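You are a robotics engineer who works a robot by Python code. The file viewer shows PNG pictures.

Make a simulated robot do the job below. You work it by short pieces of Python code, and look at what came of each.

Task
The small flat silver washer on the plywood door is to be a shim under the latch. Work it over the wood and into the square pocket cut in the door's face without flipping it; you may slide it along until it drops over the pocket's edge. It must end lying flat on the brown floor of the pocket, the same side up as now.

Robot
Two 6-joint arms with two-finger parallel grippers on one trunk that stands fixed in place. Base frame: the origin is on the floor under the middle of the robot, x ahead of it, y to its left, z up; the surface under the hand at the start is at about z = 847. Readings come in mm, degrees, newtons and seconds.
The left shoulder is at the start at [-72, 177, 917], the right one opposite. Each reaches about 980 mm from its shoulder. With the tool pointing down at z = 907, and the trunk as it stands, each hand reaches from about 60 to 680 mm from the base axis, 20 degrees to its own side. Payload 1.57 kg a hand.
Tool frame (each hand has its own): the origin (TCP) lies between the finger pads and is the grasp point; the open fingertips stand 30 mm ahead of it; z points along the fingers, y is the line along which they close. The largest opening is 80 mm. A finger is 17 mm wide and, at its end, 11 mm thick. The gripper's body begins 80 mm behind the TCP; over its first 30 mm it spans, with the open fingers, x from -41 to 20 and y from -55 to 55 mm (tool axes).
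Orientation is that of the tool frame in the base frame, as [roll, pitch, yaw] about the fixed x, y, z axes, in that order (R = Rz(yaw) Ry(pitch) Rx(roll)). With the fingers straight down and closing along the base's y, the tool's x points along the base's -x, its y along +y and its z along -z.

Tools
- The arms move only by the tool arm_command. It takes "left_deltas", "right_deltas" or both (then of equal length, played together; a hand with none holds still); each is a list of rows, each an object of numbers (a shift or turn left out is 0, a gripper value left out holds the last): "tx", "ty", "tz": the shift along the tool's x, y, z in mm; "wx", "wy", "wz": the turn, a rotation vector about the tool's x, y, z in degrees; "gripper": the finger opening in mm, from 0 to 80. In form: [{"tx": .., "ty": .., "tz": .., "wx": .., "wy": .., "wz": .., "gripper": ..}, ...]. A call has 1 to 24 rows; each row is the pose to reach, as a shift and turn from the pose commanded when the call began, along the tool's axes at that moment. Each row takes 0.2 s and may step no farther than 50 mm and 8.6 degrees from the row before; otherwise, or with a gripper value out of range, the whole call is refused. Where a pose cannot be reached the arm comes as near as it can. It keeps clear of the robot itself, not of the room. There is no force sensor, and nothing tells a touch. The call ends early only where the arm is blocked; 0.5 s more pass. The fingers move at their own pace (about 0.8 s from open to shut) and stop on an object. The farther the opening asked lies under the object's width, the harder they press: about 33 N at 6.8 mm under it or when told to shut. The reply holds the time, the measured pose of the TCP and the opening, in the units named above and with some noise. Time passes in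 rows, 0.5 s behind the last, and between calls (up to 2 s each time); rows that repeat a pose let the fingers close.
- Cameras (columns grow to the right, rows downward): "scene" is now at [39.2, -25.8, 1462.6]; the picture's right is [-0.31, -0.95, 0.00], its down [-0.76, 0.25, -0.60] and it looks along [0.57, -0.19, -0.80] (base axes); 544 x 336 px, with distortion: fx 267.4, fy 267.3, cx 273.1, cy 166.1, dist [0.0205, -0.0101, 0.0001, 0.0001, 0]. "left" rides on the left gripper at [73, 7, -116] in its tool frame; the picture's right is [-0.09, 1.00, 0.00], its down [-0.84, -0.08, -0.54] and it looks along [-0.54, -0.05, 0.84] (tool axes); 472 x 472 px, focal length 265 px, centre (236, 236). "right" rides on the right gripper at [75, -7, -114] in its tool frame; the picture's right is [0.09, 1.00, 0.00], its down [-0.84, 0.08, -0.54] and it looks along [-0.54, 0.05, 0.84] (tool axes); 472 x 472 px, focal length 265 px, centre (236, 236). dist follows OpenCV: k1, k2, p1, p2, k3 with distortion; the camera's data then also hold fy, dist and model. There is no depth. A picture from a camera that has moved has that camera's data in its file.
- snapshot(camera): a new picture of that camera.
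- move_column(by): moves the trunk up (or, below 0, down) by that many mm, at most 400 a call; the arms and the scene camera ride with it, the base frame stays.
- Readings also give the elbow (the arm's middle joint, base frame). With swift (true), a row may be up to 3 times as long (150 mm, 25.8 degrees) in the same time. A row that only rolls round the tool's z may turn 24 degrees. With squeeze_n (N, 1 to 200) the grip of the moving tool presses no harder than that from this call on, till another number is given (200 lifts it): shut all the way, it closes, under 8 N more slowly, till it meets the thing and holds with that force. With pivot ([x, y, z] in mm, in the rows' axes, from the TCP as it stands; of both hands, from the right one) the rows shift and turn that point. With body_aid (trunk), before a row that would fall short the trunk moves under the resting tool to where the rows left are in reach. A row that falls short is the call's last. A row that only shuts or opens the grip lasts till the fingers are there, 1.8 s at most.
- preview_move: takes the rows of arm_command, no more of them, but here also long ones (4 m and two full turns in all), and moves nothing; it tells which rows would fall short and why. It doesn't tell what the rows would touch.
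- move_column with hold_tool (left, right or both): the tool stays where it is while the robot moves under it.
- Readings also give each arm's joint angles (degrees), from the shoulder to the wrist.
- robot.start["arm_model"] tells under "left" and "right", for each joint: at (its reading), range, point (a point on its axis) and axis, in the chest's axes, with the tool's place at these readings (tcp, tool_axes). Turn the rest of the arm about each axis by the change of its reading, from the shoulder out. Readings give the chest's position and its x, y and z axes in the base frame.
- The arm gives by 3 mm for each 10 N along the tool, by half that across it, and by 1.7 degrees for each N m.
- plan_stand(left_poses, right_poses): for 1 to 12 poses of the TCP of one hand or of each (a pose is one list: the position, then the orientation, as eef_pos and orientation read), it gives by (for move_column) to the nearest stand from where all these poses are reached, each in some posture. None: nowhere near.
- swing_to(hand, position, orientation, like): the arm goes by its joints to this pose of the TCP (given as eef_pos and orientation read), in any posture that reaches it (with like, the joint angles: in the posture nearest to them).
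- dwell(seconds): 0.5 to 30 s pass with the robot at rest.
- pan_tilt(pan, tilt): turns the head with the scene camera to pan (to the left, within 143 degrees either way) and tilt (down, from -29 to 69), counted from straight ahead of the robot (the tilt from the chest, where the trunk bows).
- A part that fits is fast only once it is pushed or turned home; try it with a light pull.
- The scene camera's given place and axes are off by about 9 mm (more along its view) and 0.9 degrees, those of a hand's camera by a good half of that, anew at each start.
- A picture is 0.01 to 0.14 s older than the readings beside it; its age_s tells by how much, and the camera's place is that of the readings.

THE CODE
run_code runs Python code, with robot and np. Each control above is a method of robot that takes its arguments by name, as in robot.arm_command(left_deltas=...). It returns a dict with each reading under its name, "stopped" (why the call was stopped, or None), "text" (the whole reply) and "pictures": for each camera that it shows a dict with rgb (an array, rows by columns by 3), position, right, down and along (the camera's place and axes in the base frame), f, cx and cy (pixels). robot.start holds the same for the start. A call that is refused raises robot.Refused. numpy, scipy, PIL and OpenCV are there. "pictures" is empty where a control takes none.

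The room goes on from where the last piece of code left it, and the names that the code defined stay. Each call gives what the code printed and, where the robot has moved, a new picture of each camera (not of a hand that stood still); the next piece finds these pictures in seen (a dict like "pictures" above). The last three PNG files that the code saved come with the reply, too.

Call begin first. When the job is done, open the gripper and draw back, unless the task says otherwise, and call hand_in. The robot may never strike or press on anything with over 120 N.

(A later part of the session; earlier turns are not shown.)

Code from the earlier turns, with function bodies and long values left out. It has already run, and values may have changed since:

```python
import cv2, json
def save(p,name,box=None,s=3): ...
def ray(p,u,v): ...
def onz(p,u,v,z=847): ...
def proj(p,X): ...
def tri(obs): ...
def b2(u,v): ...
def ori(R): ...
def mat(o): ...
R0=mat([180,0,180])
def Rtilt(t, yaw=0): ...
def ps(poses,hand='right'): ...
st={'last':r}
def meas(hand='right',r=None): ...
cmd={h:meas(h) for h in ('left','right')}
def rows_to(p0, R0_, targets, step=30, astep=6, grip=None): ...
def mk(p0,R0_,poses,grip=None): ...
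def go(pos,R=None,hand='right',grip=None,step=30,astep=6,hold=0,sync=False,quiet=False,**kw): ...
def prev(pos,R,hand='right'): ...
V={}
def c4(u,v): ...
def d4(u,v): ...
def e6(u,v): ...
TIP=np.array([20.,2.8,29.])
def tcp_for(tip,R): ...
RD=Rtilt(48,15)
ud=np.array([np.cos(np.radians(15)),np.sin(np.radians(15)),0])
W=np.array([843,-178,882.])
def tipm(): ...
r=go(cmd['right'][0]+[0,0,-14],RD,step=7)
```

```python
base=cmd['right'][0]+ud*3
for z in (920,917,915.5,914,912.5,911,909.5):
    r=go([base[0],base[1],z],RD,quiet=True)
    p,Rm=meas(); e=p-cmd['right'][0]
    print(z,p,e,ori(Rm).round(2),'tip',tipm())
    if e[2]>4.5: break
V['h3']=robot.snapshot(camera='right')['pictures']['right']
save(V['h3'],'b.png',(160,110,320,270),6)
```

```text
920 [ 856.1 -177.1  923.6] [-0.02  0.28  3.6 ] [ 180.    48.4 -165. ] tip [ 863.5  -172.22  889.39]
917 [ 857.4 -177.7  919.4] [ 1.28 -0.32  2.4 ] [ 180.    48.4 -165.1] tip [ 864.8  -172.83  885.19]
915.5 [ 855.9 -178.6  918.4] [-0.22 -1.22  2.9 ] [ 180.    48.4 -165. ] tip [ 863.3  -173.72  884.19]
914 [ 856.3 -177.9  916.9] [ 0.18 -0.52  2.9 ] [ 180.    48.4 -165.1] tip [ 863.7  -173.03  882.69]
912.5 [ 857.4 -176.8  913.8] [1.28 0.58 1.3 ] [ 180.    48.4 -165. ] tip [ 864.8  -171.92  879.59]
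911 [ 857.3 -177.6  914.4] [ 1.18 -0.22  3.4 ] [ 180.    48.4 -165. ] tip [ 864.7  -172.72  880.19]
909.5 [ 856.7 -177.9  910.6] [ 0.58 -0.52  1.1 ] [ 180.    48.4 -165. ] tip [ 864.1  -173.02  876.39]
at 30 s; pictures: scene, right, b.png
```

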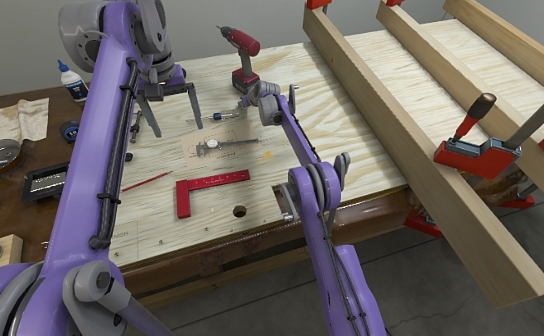

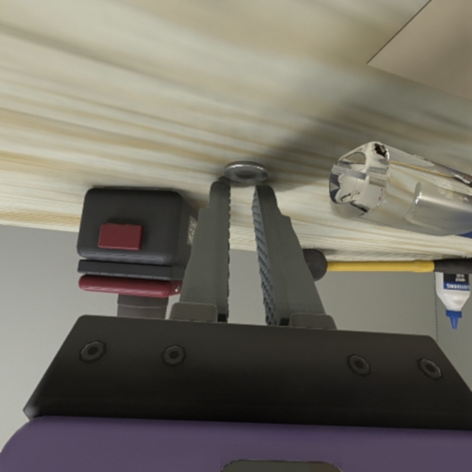

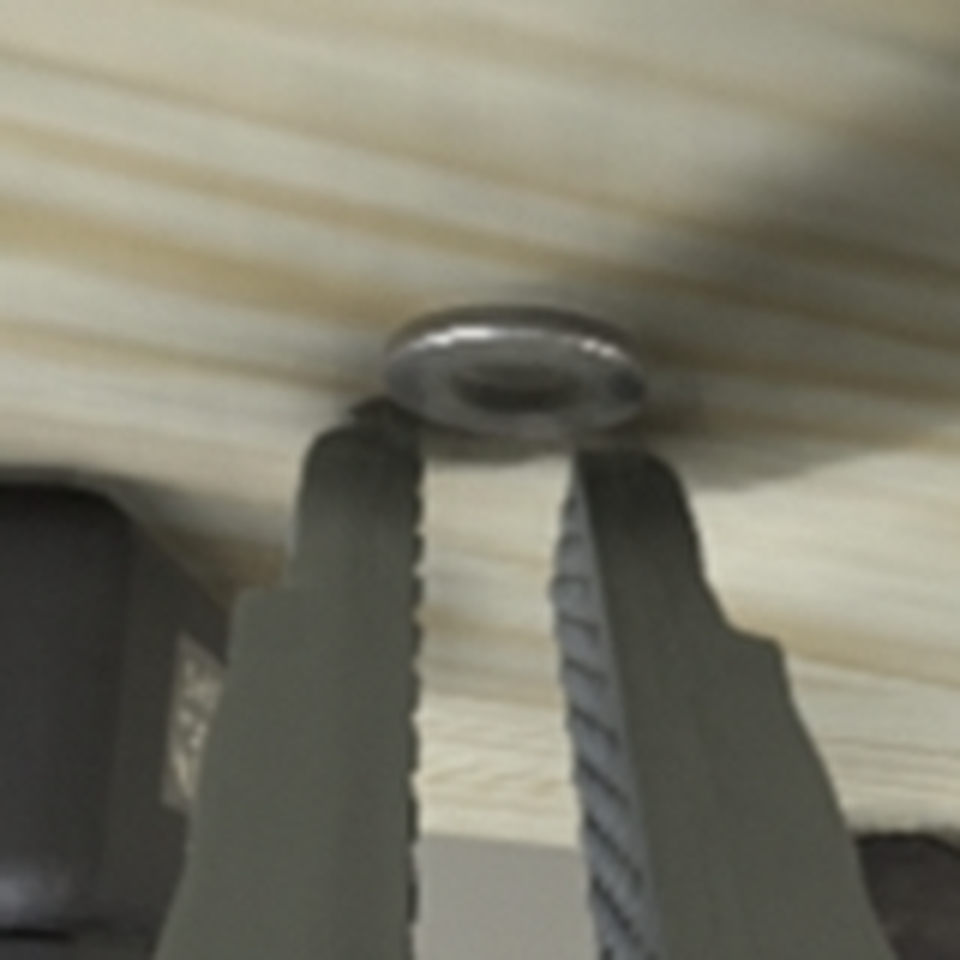

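```python
def gray(c): return cv2.cvtColor(np.asarray(c['rgb']).astype(np.uint8),cv2.COLOR_RGB2GRAY).astype(np.float32)
def shift(a,b,box):
    A=gray(a)[box[1]:box[3],box[0]:box[2]];B=gray(b)[box[1]:box[3],box[0]:box[2]]
    M=np.eye(2,3,dtype=np.float32)
    try:
        cc,M=cv2.findTransformECC(A,B,M,cv2.MOTION_TRANSLATION,(3,100,1e-5),None,3)
        return M[:,2]
    except Exception as ex: return np.array([np.nan,np.nan])
def snap(): return robot.snapshot(camera='right')['pictures']['right']
last=V['h3']
for z in (908.5,907.5,906.5,905.5):
    r=go([base[0],base[1],z],RD,quiet=True)
    p,Rm=meas(); e=p-cmd['right'][0]; c=snap()
    s=shift(last,c,(330,135,440,225)); last=c
    print(z,p,e,ori(Rm).round(2),'shift',s)
    if e[2]>4.5: break
save(c,'b.png',(160,110,320,270),6)
```

```text
908.5 [ 856.6 -178.   910.7] [ 0.48 -0.62  2.2 ] [ 180.    48.4 -165. ] shift [0.   1.01]
907.5 [ 856.2 -177.9  910.3] [ 0.08 -0.52  2.8 ] [-179.9   48.5 -165.2] shift [-0.13  0.77]
906.5 [ 856.3 -178.   910.3] [ 0.18 -0.62  3.8 ] [ 179.9   48.7 -165.1] shift [-0.31  0.32]
905.5 [ 855.9 -176.4  911.6] [-0.22  0.98  6.1 ] [-180.    48.9 -165.2] shift [-0.07  0.5 ]
at 32 s; pictures: scene, b.png
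```

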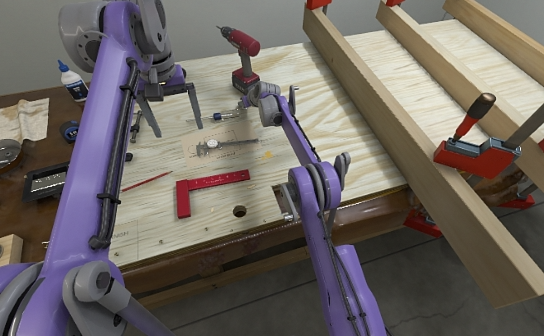

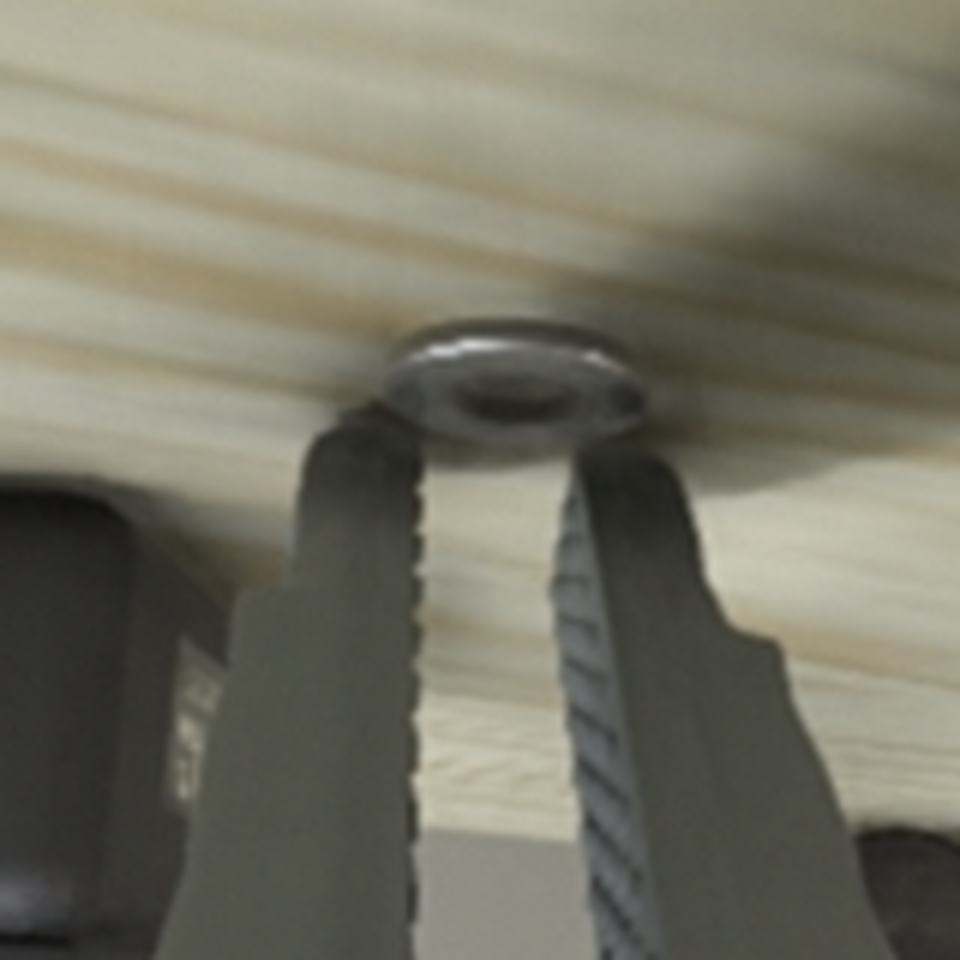

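```python
r=go([base[0],base[1],907.3],RD)
d=np.array([-np.cos(np.radians(22)),-np.sin(np.radians(22)),0])
r=go(cmd['right'][0]+d*25,RD,step=2.5)
c=snap(); save(c,'b.png',(160,110,320,270),6)
```

```text
cmd [ 856.12 -177.38  907.3 ] meas [ 856.3 -176.7  911.7] err [0.18 0.68 4.4 ] ang [ 0.21 -0.77 -0.2 ] gap 13.9
cmd [ 832.94 -186.75  907.3 ] meas [ 833.1 -186.5  911.4] err [0.16 0.25 4.1 ] ang [ 0.21 -0.77 -0.1 ] gap 13.9
at 35 s; pictures: scene, right, b.png
```

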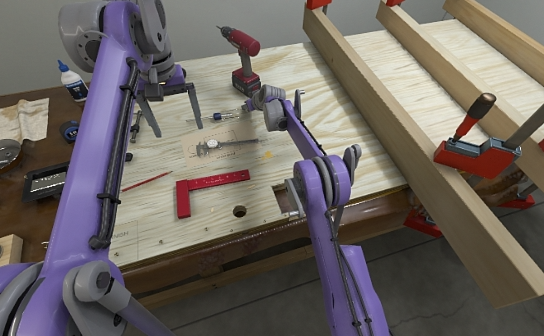

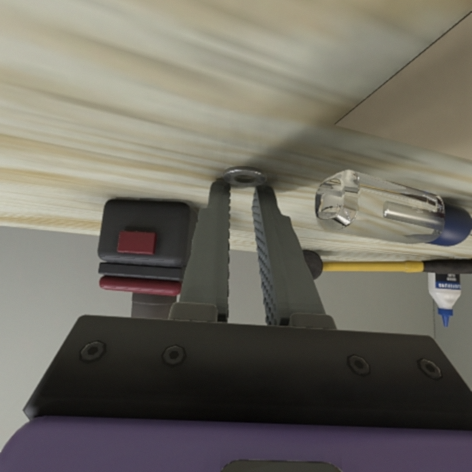

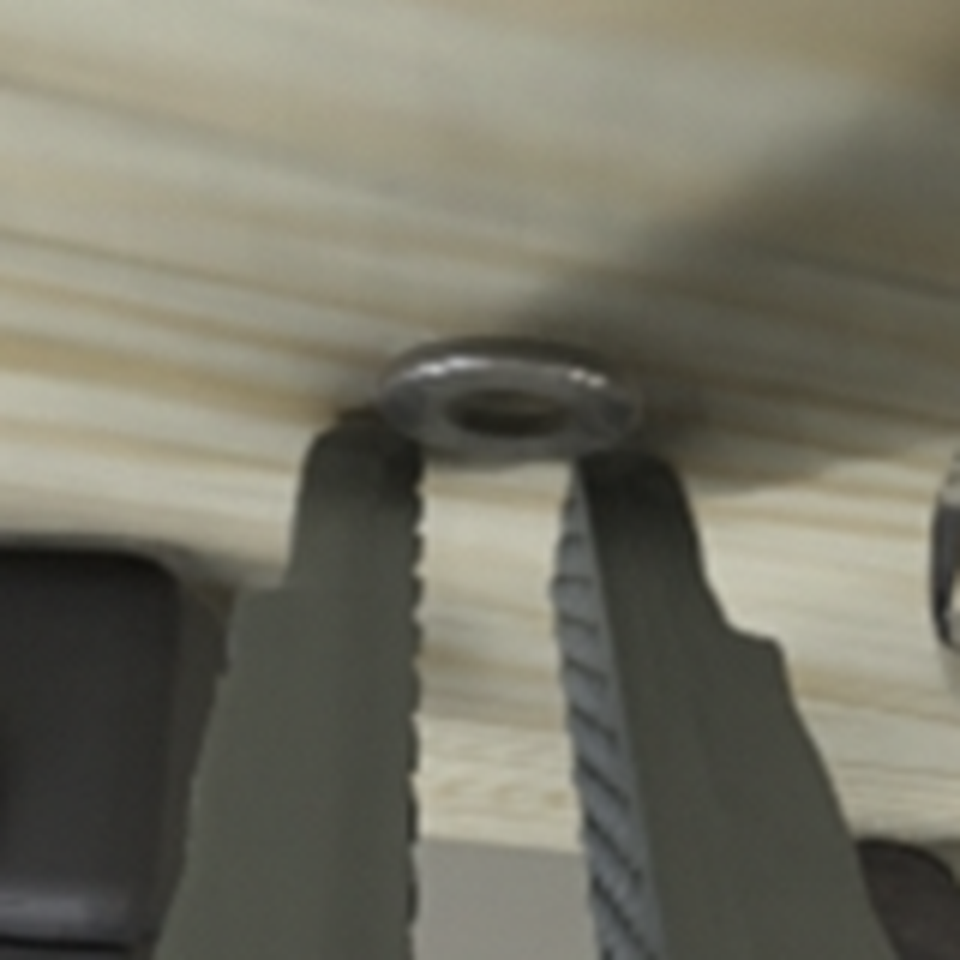

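```python
d=np.array([-np.cos(np.radians(24)),-np.sin(np.radians(24)),0])
r=go(cmd['right'][0]+d*45,RD,step=4)
c=snap(); save(c,'a.png',(160,110,320,270),6)
r=go(cmd['right'][0]+d*45,RD,step=4)
c=snap(); save(c,'b.png',(160,110,320,270),6)
```

```text
cmd [ 791.83 -205.05  907.3 ] meas [ 792.2 -205.   911.7] err [0.37 0.05 4.4 ] ang [ 0.23 -0.87 -0.1 ] gap 14.0
cmd [ 750.72 -223.36  907.3 ] meas [ 750.  -223.5  911.2] err [-0.72 -0.14  3.9 ] ang [ 0.14 -0.79 -0.17] gap 14.0
at 41 s; pictures: scene, right, a.png, b.png
```

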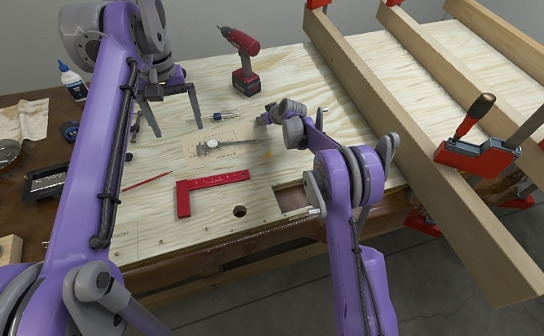

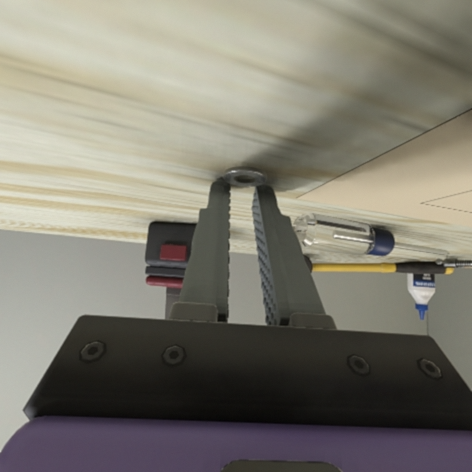

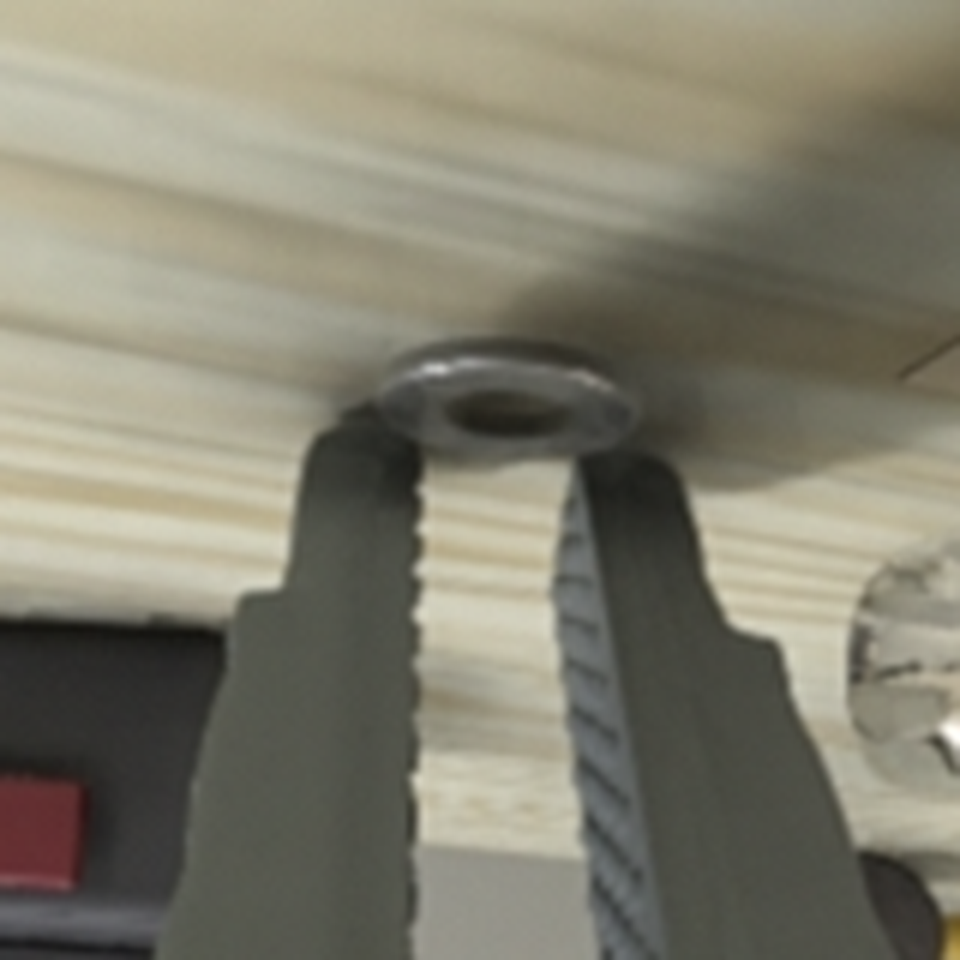

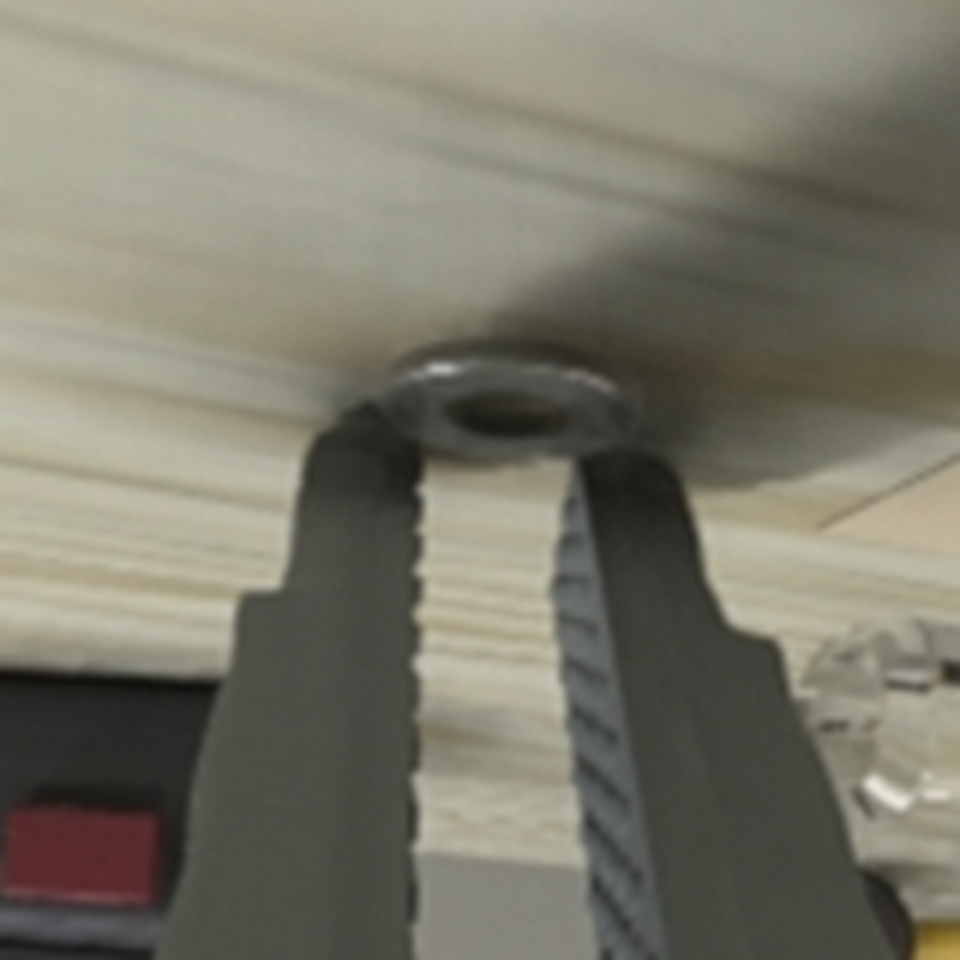

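```python
prev([535,-240,907.3],RD)
r=go([660,-238,907.5],RD,step=5)
c=snap(); save(c,'a.png',(160,110,320,270),6)
r=go([600,-240,907.5],RD,step=5)
c=snap(); save(c,'b.png',(160,110,320,270),6)
```

```text
every row is in reach
cmd [ 660.  -238.   907.5] meas [ 661.2 -236.3  910.9] err [1.2 1.7 3.4] ang [ 0.28 -1.06 -0.1 ] gap 13.9
cmd [ 600.  -240.   907.5] meas [ 600.4 -241.6  912.8] err [ 0.4 -1.6  5.3] ang [ 0.23 -0.87 -0.2 ] gap 14.0
at 48 s; pictures: scene, right, a.png, b.png
```

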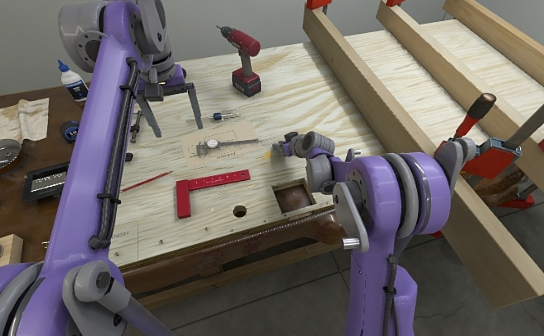

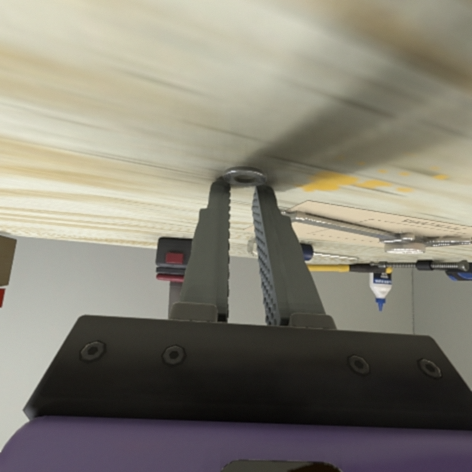

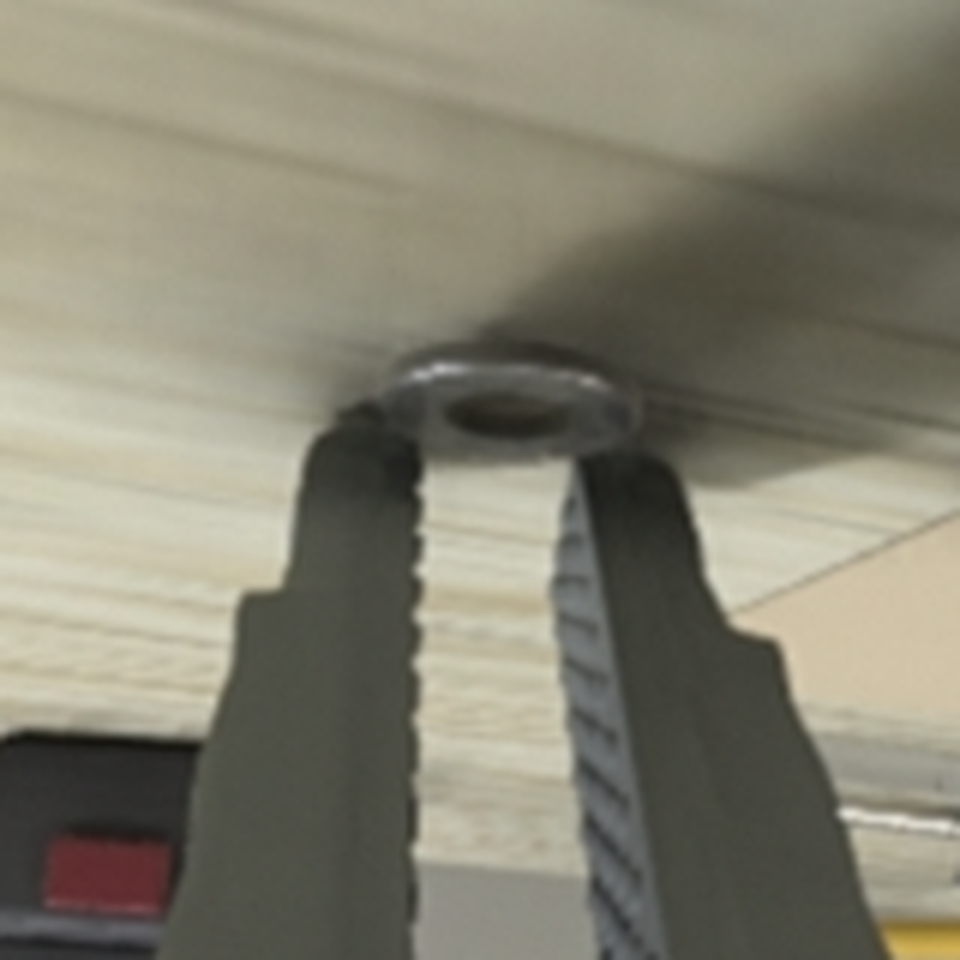

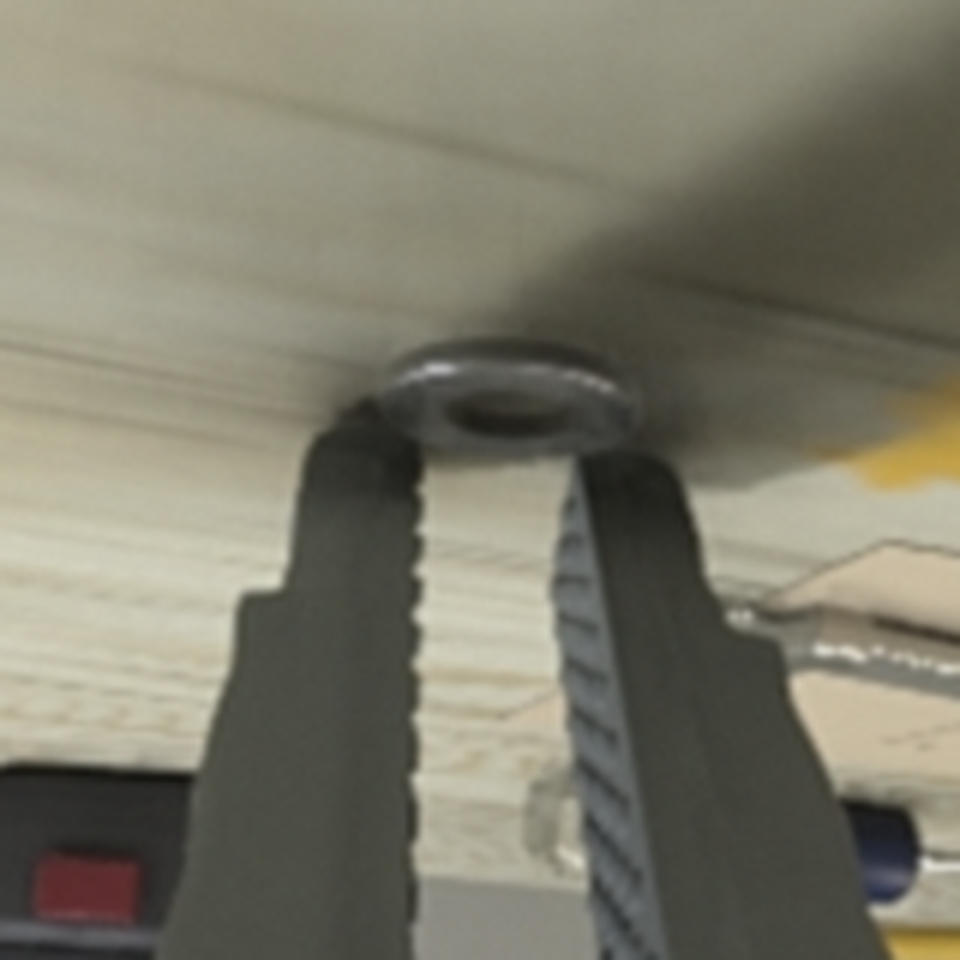

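```python
r=go([530,-236,907.5],RD,step=5)
c=snap(); save(c,'a.png',(160,110,320,270),6)
r=go(cmd['right'][0]+ud*6+[0,0,1],RD,step=3)
r=go(cmd['right'][0]+ud*3+[0,0,45],RD,step=10)
r=go([535,-232,965],R0,grip=40,step=15)
V['v0']=snap(); save(V['v0'],'b.png',(100,50,400,350),4)
print(r['text'])
```

```text
cmd [ 530.  -236.   907.5] meas [ 529.3 -235.8  911.3] err [-0.7  0.2  3.8] ang [ 0.23 -0.87 -0.2 ] gap 14.0
cmd [ 535.8  -234.45  908.5 ] meas [ 535.3 -235.   910.3] err [-0.5  -0.55  1.8 ] ang [ 0.18 -0.68 -0.2 ] gap 13.9
cmd [ 538.69 -233.67  953.5 ] meas [ 539.1 -233.8  955.8] err [ 0.41 -0.13  2.3 ] ang [ 0.17 -0.37 -0.03] gap 13.9
cmd [ 535. -232.  965.] meas [ 534.5 -230.8  967.1] err [-0.5  1.2  2.1] ang [-0.  -0.2 -0. ] gap 40.0
time: 56.1
left_eef_pos: [506.0, 43.5, 1177.8]
left_orientation: [-180.0, 0.1, 179.9]
left_finger_gap: 80.0
left_joint angles: [-14.9, 20.9, 0.0, 68.4, -1.7, 83.6, 15.0]
left_elbow: [115.3, 145.1, 1323.8]
right_eef_pos: [534.5, -230.8, 967.1]
right_orientation: [180.0, 0.2, 180.0]
right_finger_gap: 40.0
right_joint angles: [5.7, 25.7, 0.0, 104.4, 0.6, 83.4, -5.7]
right_elbow: [142.3, -189.3, 1308.9]
right joints allow a turn about the tool's z of: [170.0, -160.0]
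trunk travel left (down, up): [-300.0, 28.0]
chest position: [-71.1, 0.0, 1023.9]
chest axes: [[0.9934, 0.0, -0.1144], [0.0, 1.0, 0.0001], [0.1144, -0.0001, 0.9934]]
head pan, tilt: [-18.3, 52.8]
at 56 s; pictures: scene, right, a.png, b.png
```

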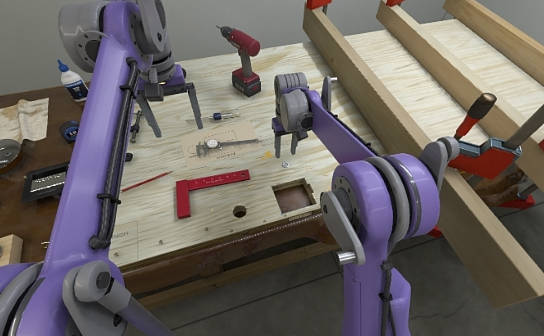

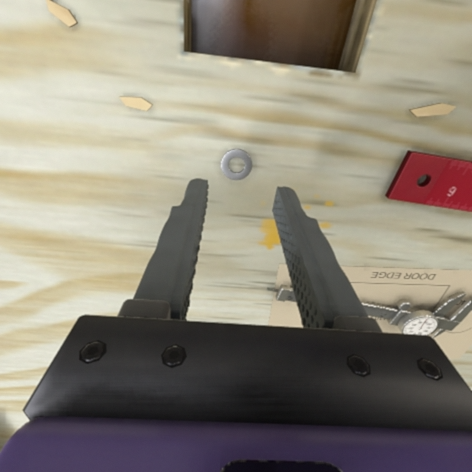

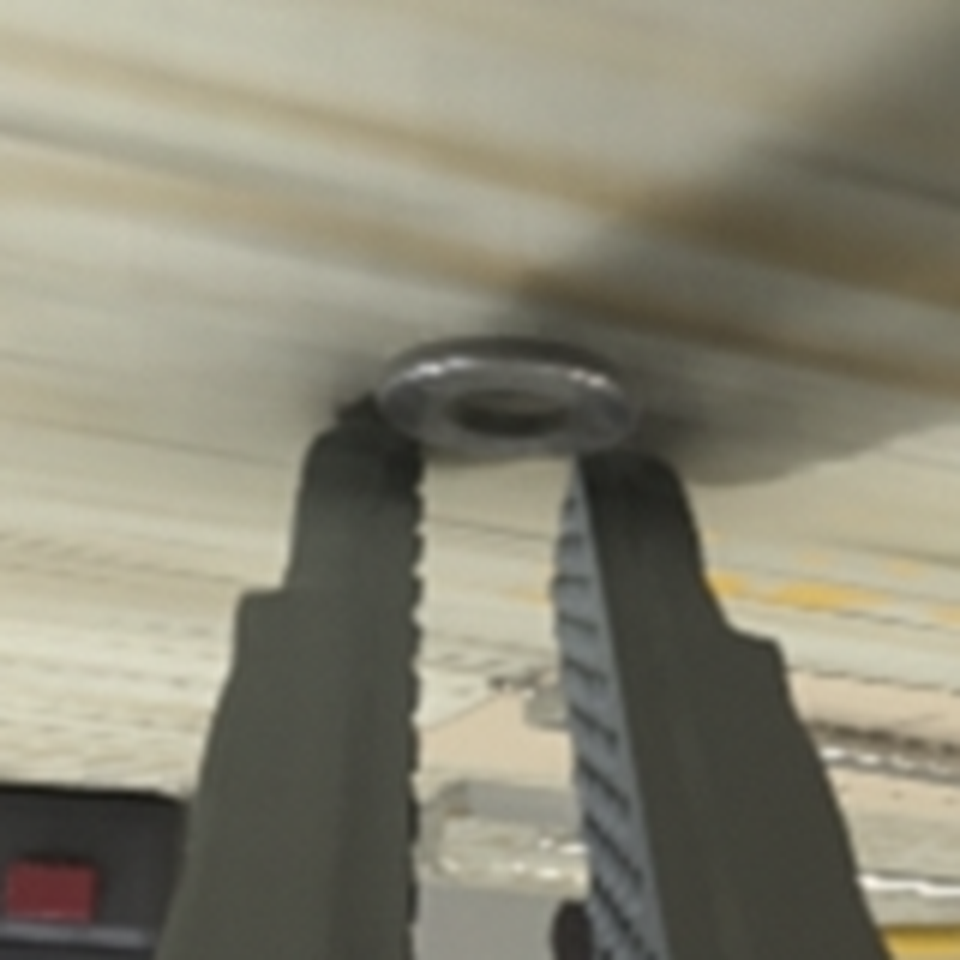

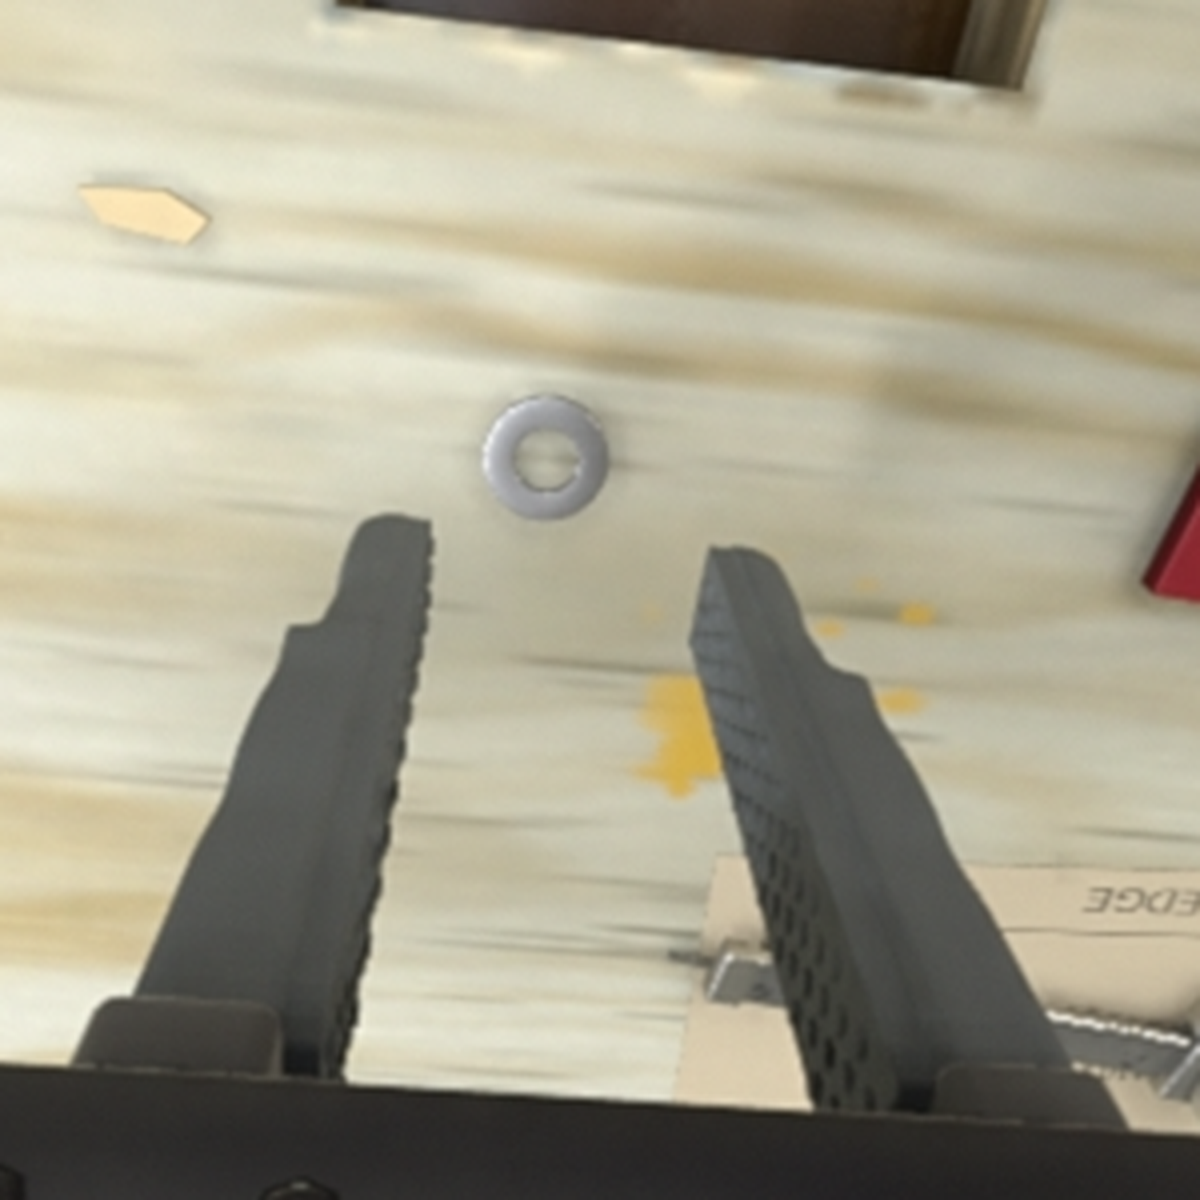

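```python
c=V['v0']
W=onz(c,*d4(546,457),882); print('washer',W,'dia',np.linalg.norm(onz(c,*d4(482,452),882)-onz(c,*d4(610,462),882)),'rim',onz(c,*d4(335,6),880),onz(c,*d4(1022,89),880))
tx,ty=W[0]+12.3,W[1]-2.5
r=go([tx,ty,932],R0,step=12)
c=snap(); V['v1']=c; save(c,'a.png',(160,110,320,270),6)
```

```text
washer [ 522.79 -232.47  882.  ] dia 24.39979360525159 rim [ 455.67 -271.57  880.  ] [ 456.65 -161.5   880.  ]
cmd [ 535.09 -234.97  932.  ] meas [ 535.3 -234.7  932.7] err [0.21 0.27 0.7 ] ang [-0.  -0.3  0. ] gap 40.0
at 57 s; pictures: scene, right, a.png
```

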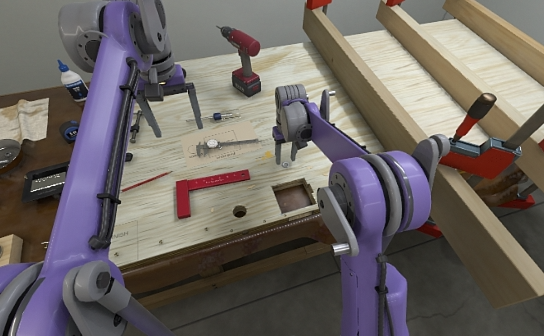

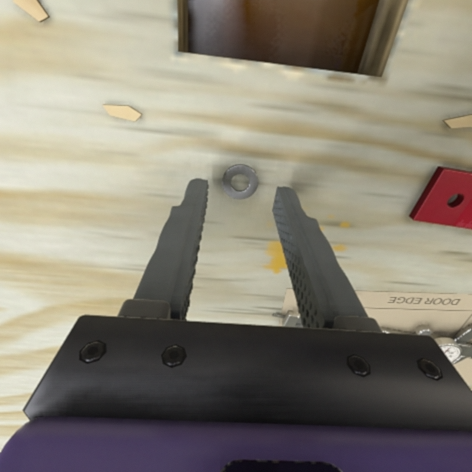

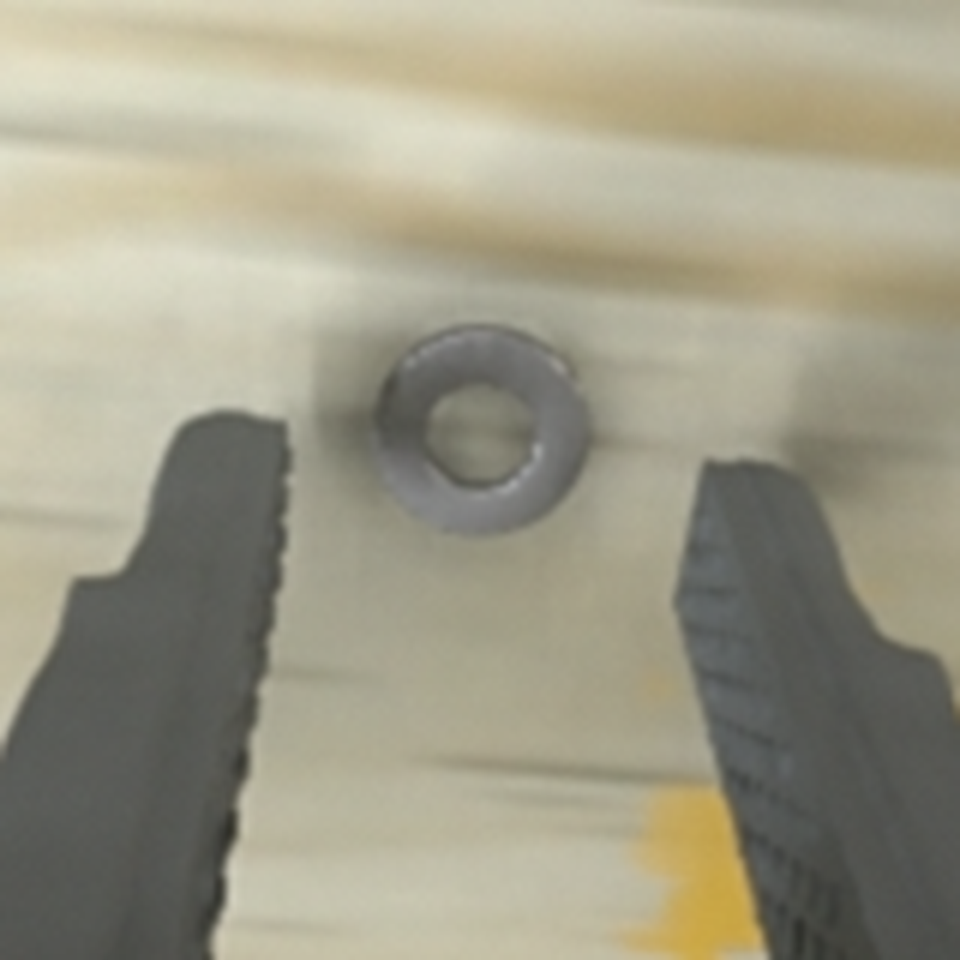

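```python
r=go([tx,ty,923],R0,step=5)
last=snap()
for z in np.arange(921.5,909,-1.5):
    r=go([tx,ty,z],R0,quiet=True)
    p,Rm=meas(); e=p-cmd['right'][0]; c=snap()
    s=shift(last,c,(160,20,400,100)); s2=shift(last,c,(410,150,472,240)); last=c
    print(z,p,e,ori(Rm).round(2),'shift',s,s2)
    if abs(s2[0])<0.6 and e[2]>2: break
save(c,'b.png',(160,110,320,270),6)
```

```text
cmd [ 535.09 -234.97  923.  ] meas [ 535.  -235.7  923.3] err [-0.09 -0.73  0.3 ] ang [-0.  -0.3  0. ] gap 40.0
921.5 [ 535.  -235.9  921.1] [-0.09 -0.93 -0.4 ] [180.    0.3 180. ] shift [0.16 0.13] [1.48 1.16]
920.0 [ 534.4 -234.6  919.6] [-0.69  0.37 -0.4 ] [180.    0.3 180. ] shift [0.1  0.12] [0.77 0.63]
918.5 [ 534.4 -233.2  918.3] [-0.69  1.77 -0.2 ] [180.    0.3 180. ] shift [-1.37 -0.93] [0.9  0.88]
917.0 [ 535.1 -234.9  918.1] [0.01 0.07 1.1 ] [180.    0.3 180. ] shift [0.57 0.19] [1.32 0.78]
915.5 [ 536.2 -234.2  916.5] [1.11 0.77 1.  ] [180.    0.3 180. ] shift [0.04 0.23] [1.01 0.95]
914.0 [ 535.9 -234.2  915. ] [0.81 0.77 1.  ] [180.    0.3 180. ] shift [-0.01 -0.03] [1.47 1.05]
912.5 [ 536.  -234.4  915. ] [0.91 0.57 2.5 ] [180.    0.3 180. ] shift [ 0.49 -1.48] [ 1.45 -0.48]
911.0 [ 535.9 -234.4  915. ] [0.81 0.57 4.  ] [180.    0.3 180. ] shift [ 0.03 -0.  ] [-0.03  0.03]
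at 62 s; pictures: scene, right, b.png
```

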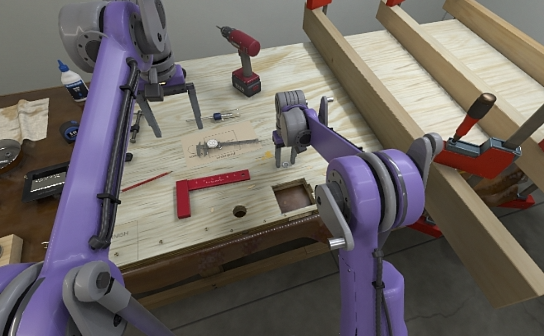

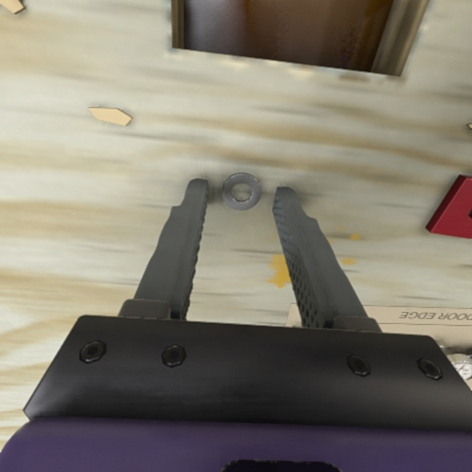

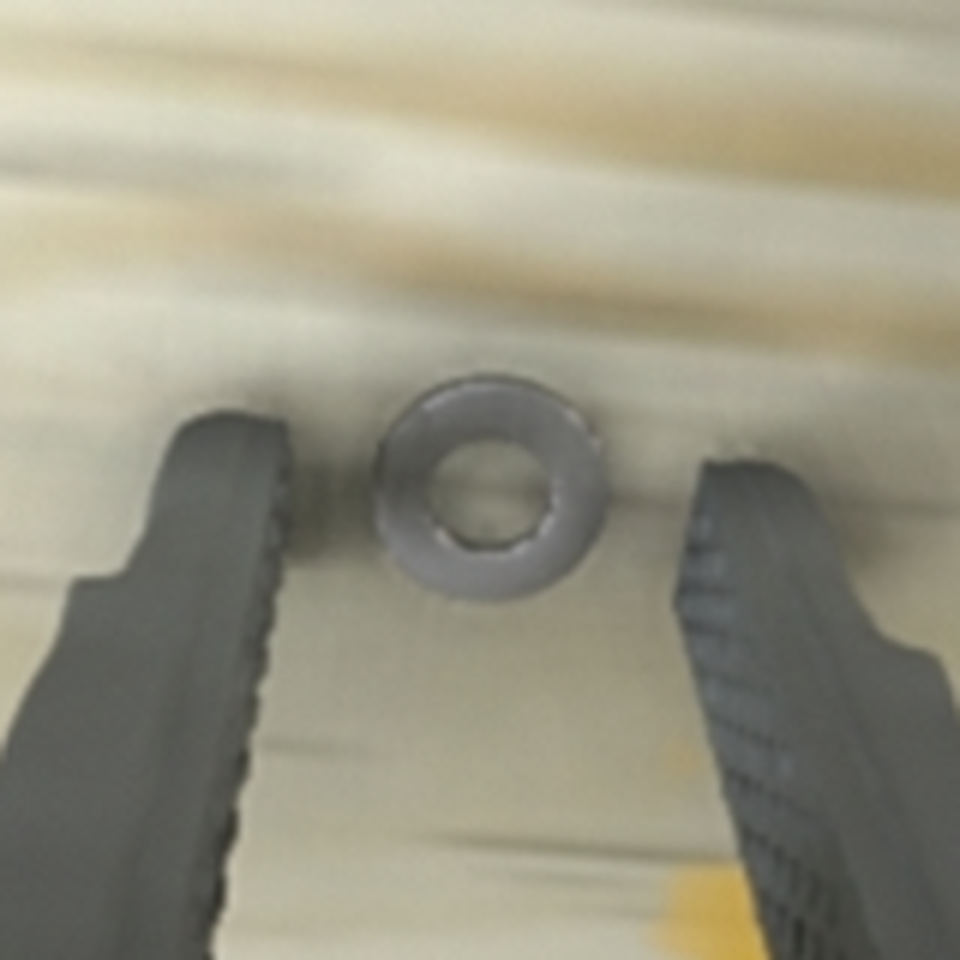

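```python
r=go([tx,ty,916],R0)
tx2=tx-3.2
r=go([tx2,ty+0.3,916],R0,grip=29,hold=2,squeeze_n=6)
r=go([tx2,ty+0.3,913.0],R0,step=1.5)
c=snap(); save(c,'b.png',(190,140,290,240),9)
```

```text
cmd [ 535.09 -234.97  916.  ] meas [ 534.9 -235.2  916.4] err [-0.19 -0.23  0.4 ] ang [-0.  -0.3  0. ] gap 40.0
cmd [ 531.89 -234.67  916.  ] meas [ 532.8 -235.   915.5] err [ 0.91 -0.33 -0.5 ] ang [-0.  -0.3  0. ] gap 30.8
cmd [ 531.89 -234.67  913.  ] meas [ 533.3 -236.   915.1] err [ 1.41 -1.33  2.1 ] ang [-0.  -0.3  0. ] gap 30.8
at 64 s; pictures: scene, right, b.png
```

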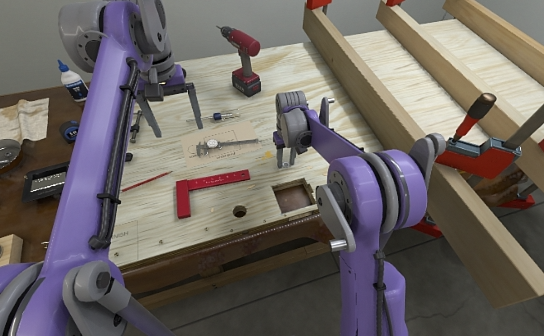

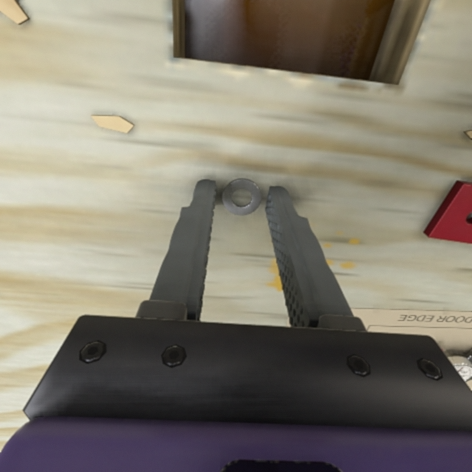

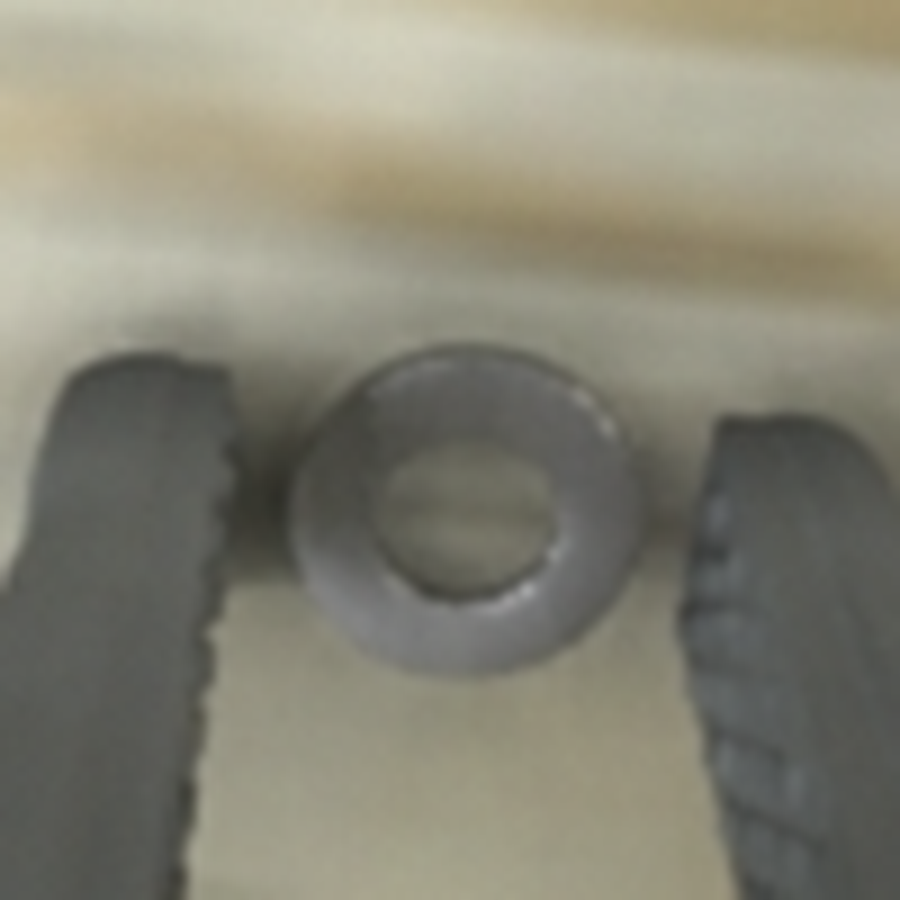

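```python
r=go([tx2,ty+0.3,913.3],R0,grip=0,hold=6,squeeze_n=6)
c=snap(); save(c,'b.png',(190,140,290,240),9)
print(r['text'])
```

```text
cmd [ 531.89 -234.67  913.3 ] meas [ 533.5 -236.   915.1] err [ 1.61 -1.33  1.8 ] ang [-0.  -0.3  0. ] gap 22.9
time: 66.2
left_eef_pos: [506.0, 43.6, 1177.5]
left_orientation: [-180.0, 0.1, 179.9]
left_finger_gap: 80.0
left_joint angles: [-14.9, 21.0, 0.0, 68.4, -1.7, 83.7, 15.0]
left_elbow: [115.3, 145.1, 1323.8]
right_eef_pos: [533.5, -236.0, 915.1]
right_orientation: [180.0, 0.3, 180.0]
right_finger_gap: 22.9
right_joint angles: [6.1, 29.0, 0.0, 112.4, 0.7, 83.3, -6.1]
right_elbow: [159.9, -191.9, 1298.9]
right joints allow a turn about the tool's z of: [170.0, -160.0]
trunk travel left (down, up): [-300.0, 28.0]
chest position: [-71.4, 0.2, 1023.9]
chest axes: [[0.9935, 0.0, -0.1141], [0.0, 1.0, -0.0001], [0.1141, 0.0001, 0.9935]]
head pan, tilt: [-18.3, 52.8]
at 66 s; pictures: scene, right, b.png
```

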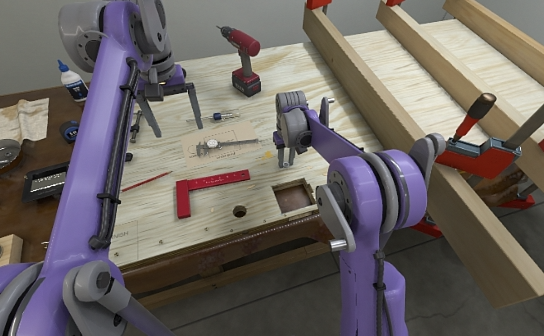

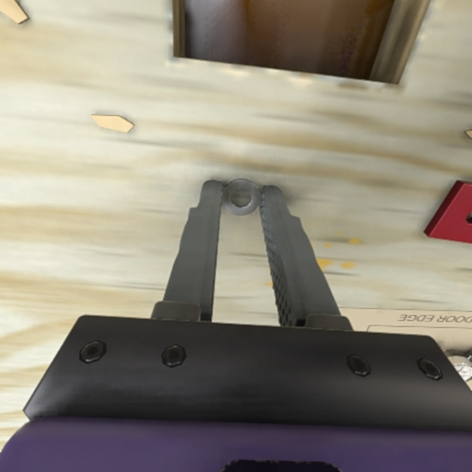

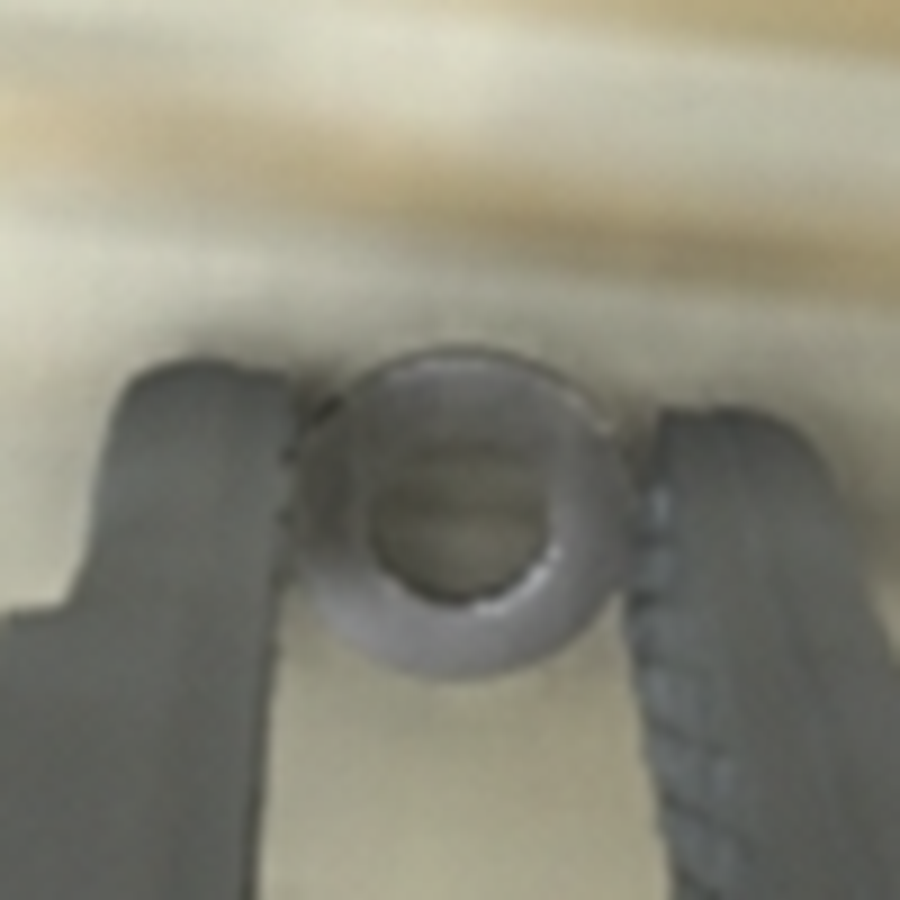

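```python
g0=snap()
r=go([tx2,ty+0.3,918.5],R0,step=1.5)
r=robot.dwell(seconds=2); st['last']=r
c=snap(); save(c,'a.png',(190,140,290,240),9)
print('washer shift',shift(g0,c,(226,182,258,214)),'wood shift',shift(g0,c,(420,160,472,250)),r['right_finger_gap'])
r=go([tx2,ty+0.3,914.5],R0,step=1.5)
c=snap(); save(c,'b.png',(190,140,290,240),9)
print('washer shift',shift(g0,c,(226,182,258,214)),'wood shift',shift(g0,c,(420,160,472,250)))
```

```text
cmd [ 531.89 -234.67  918.5 ] meas [ 531.1 -236.   919.2] err [-0.79 -1.33  0.7 ] ang [-0.  -0.3  0. ] gap 22.9
washer shift [0.3  0.11] wood shift [-4.93 -2.93] 22.9
cmd [ 531.89 -234.67  914.5 ] meas [ 531.9 -234.4  914.1] err [ 0.01  0.27 -0.4 ] ang [-0.  -0.3  0. ] gap 22.9
washer shift [ 0.05 -0.  ] wood shift [-1.91 -0.25]
at 70 s; pictures: scene, a.png, b.png
```

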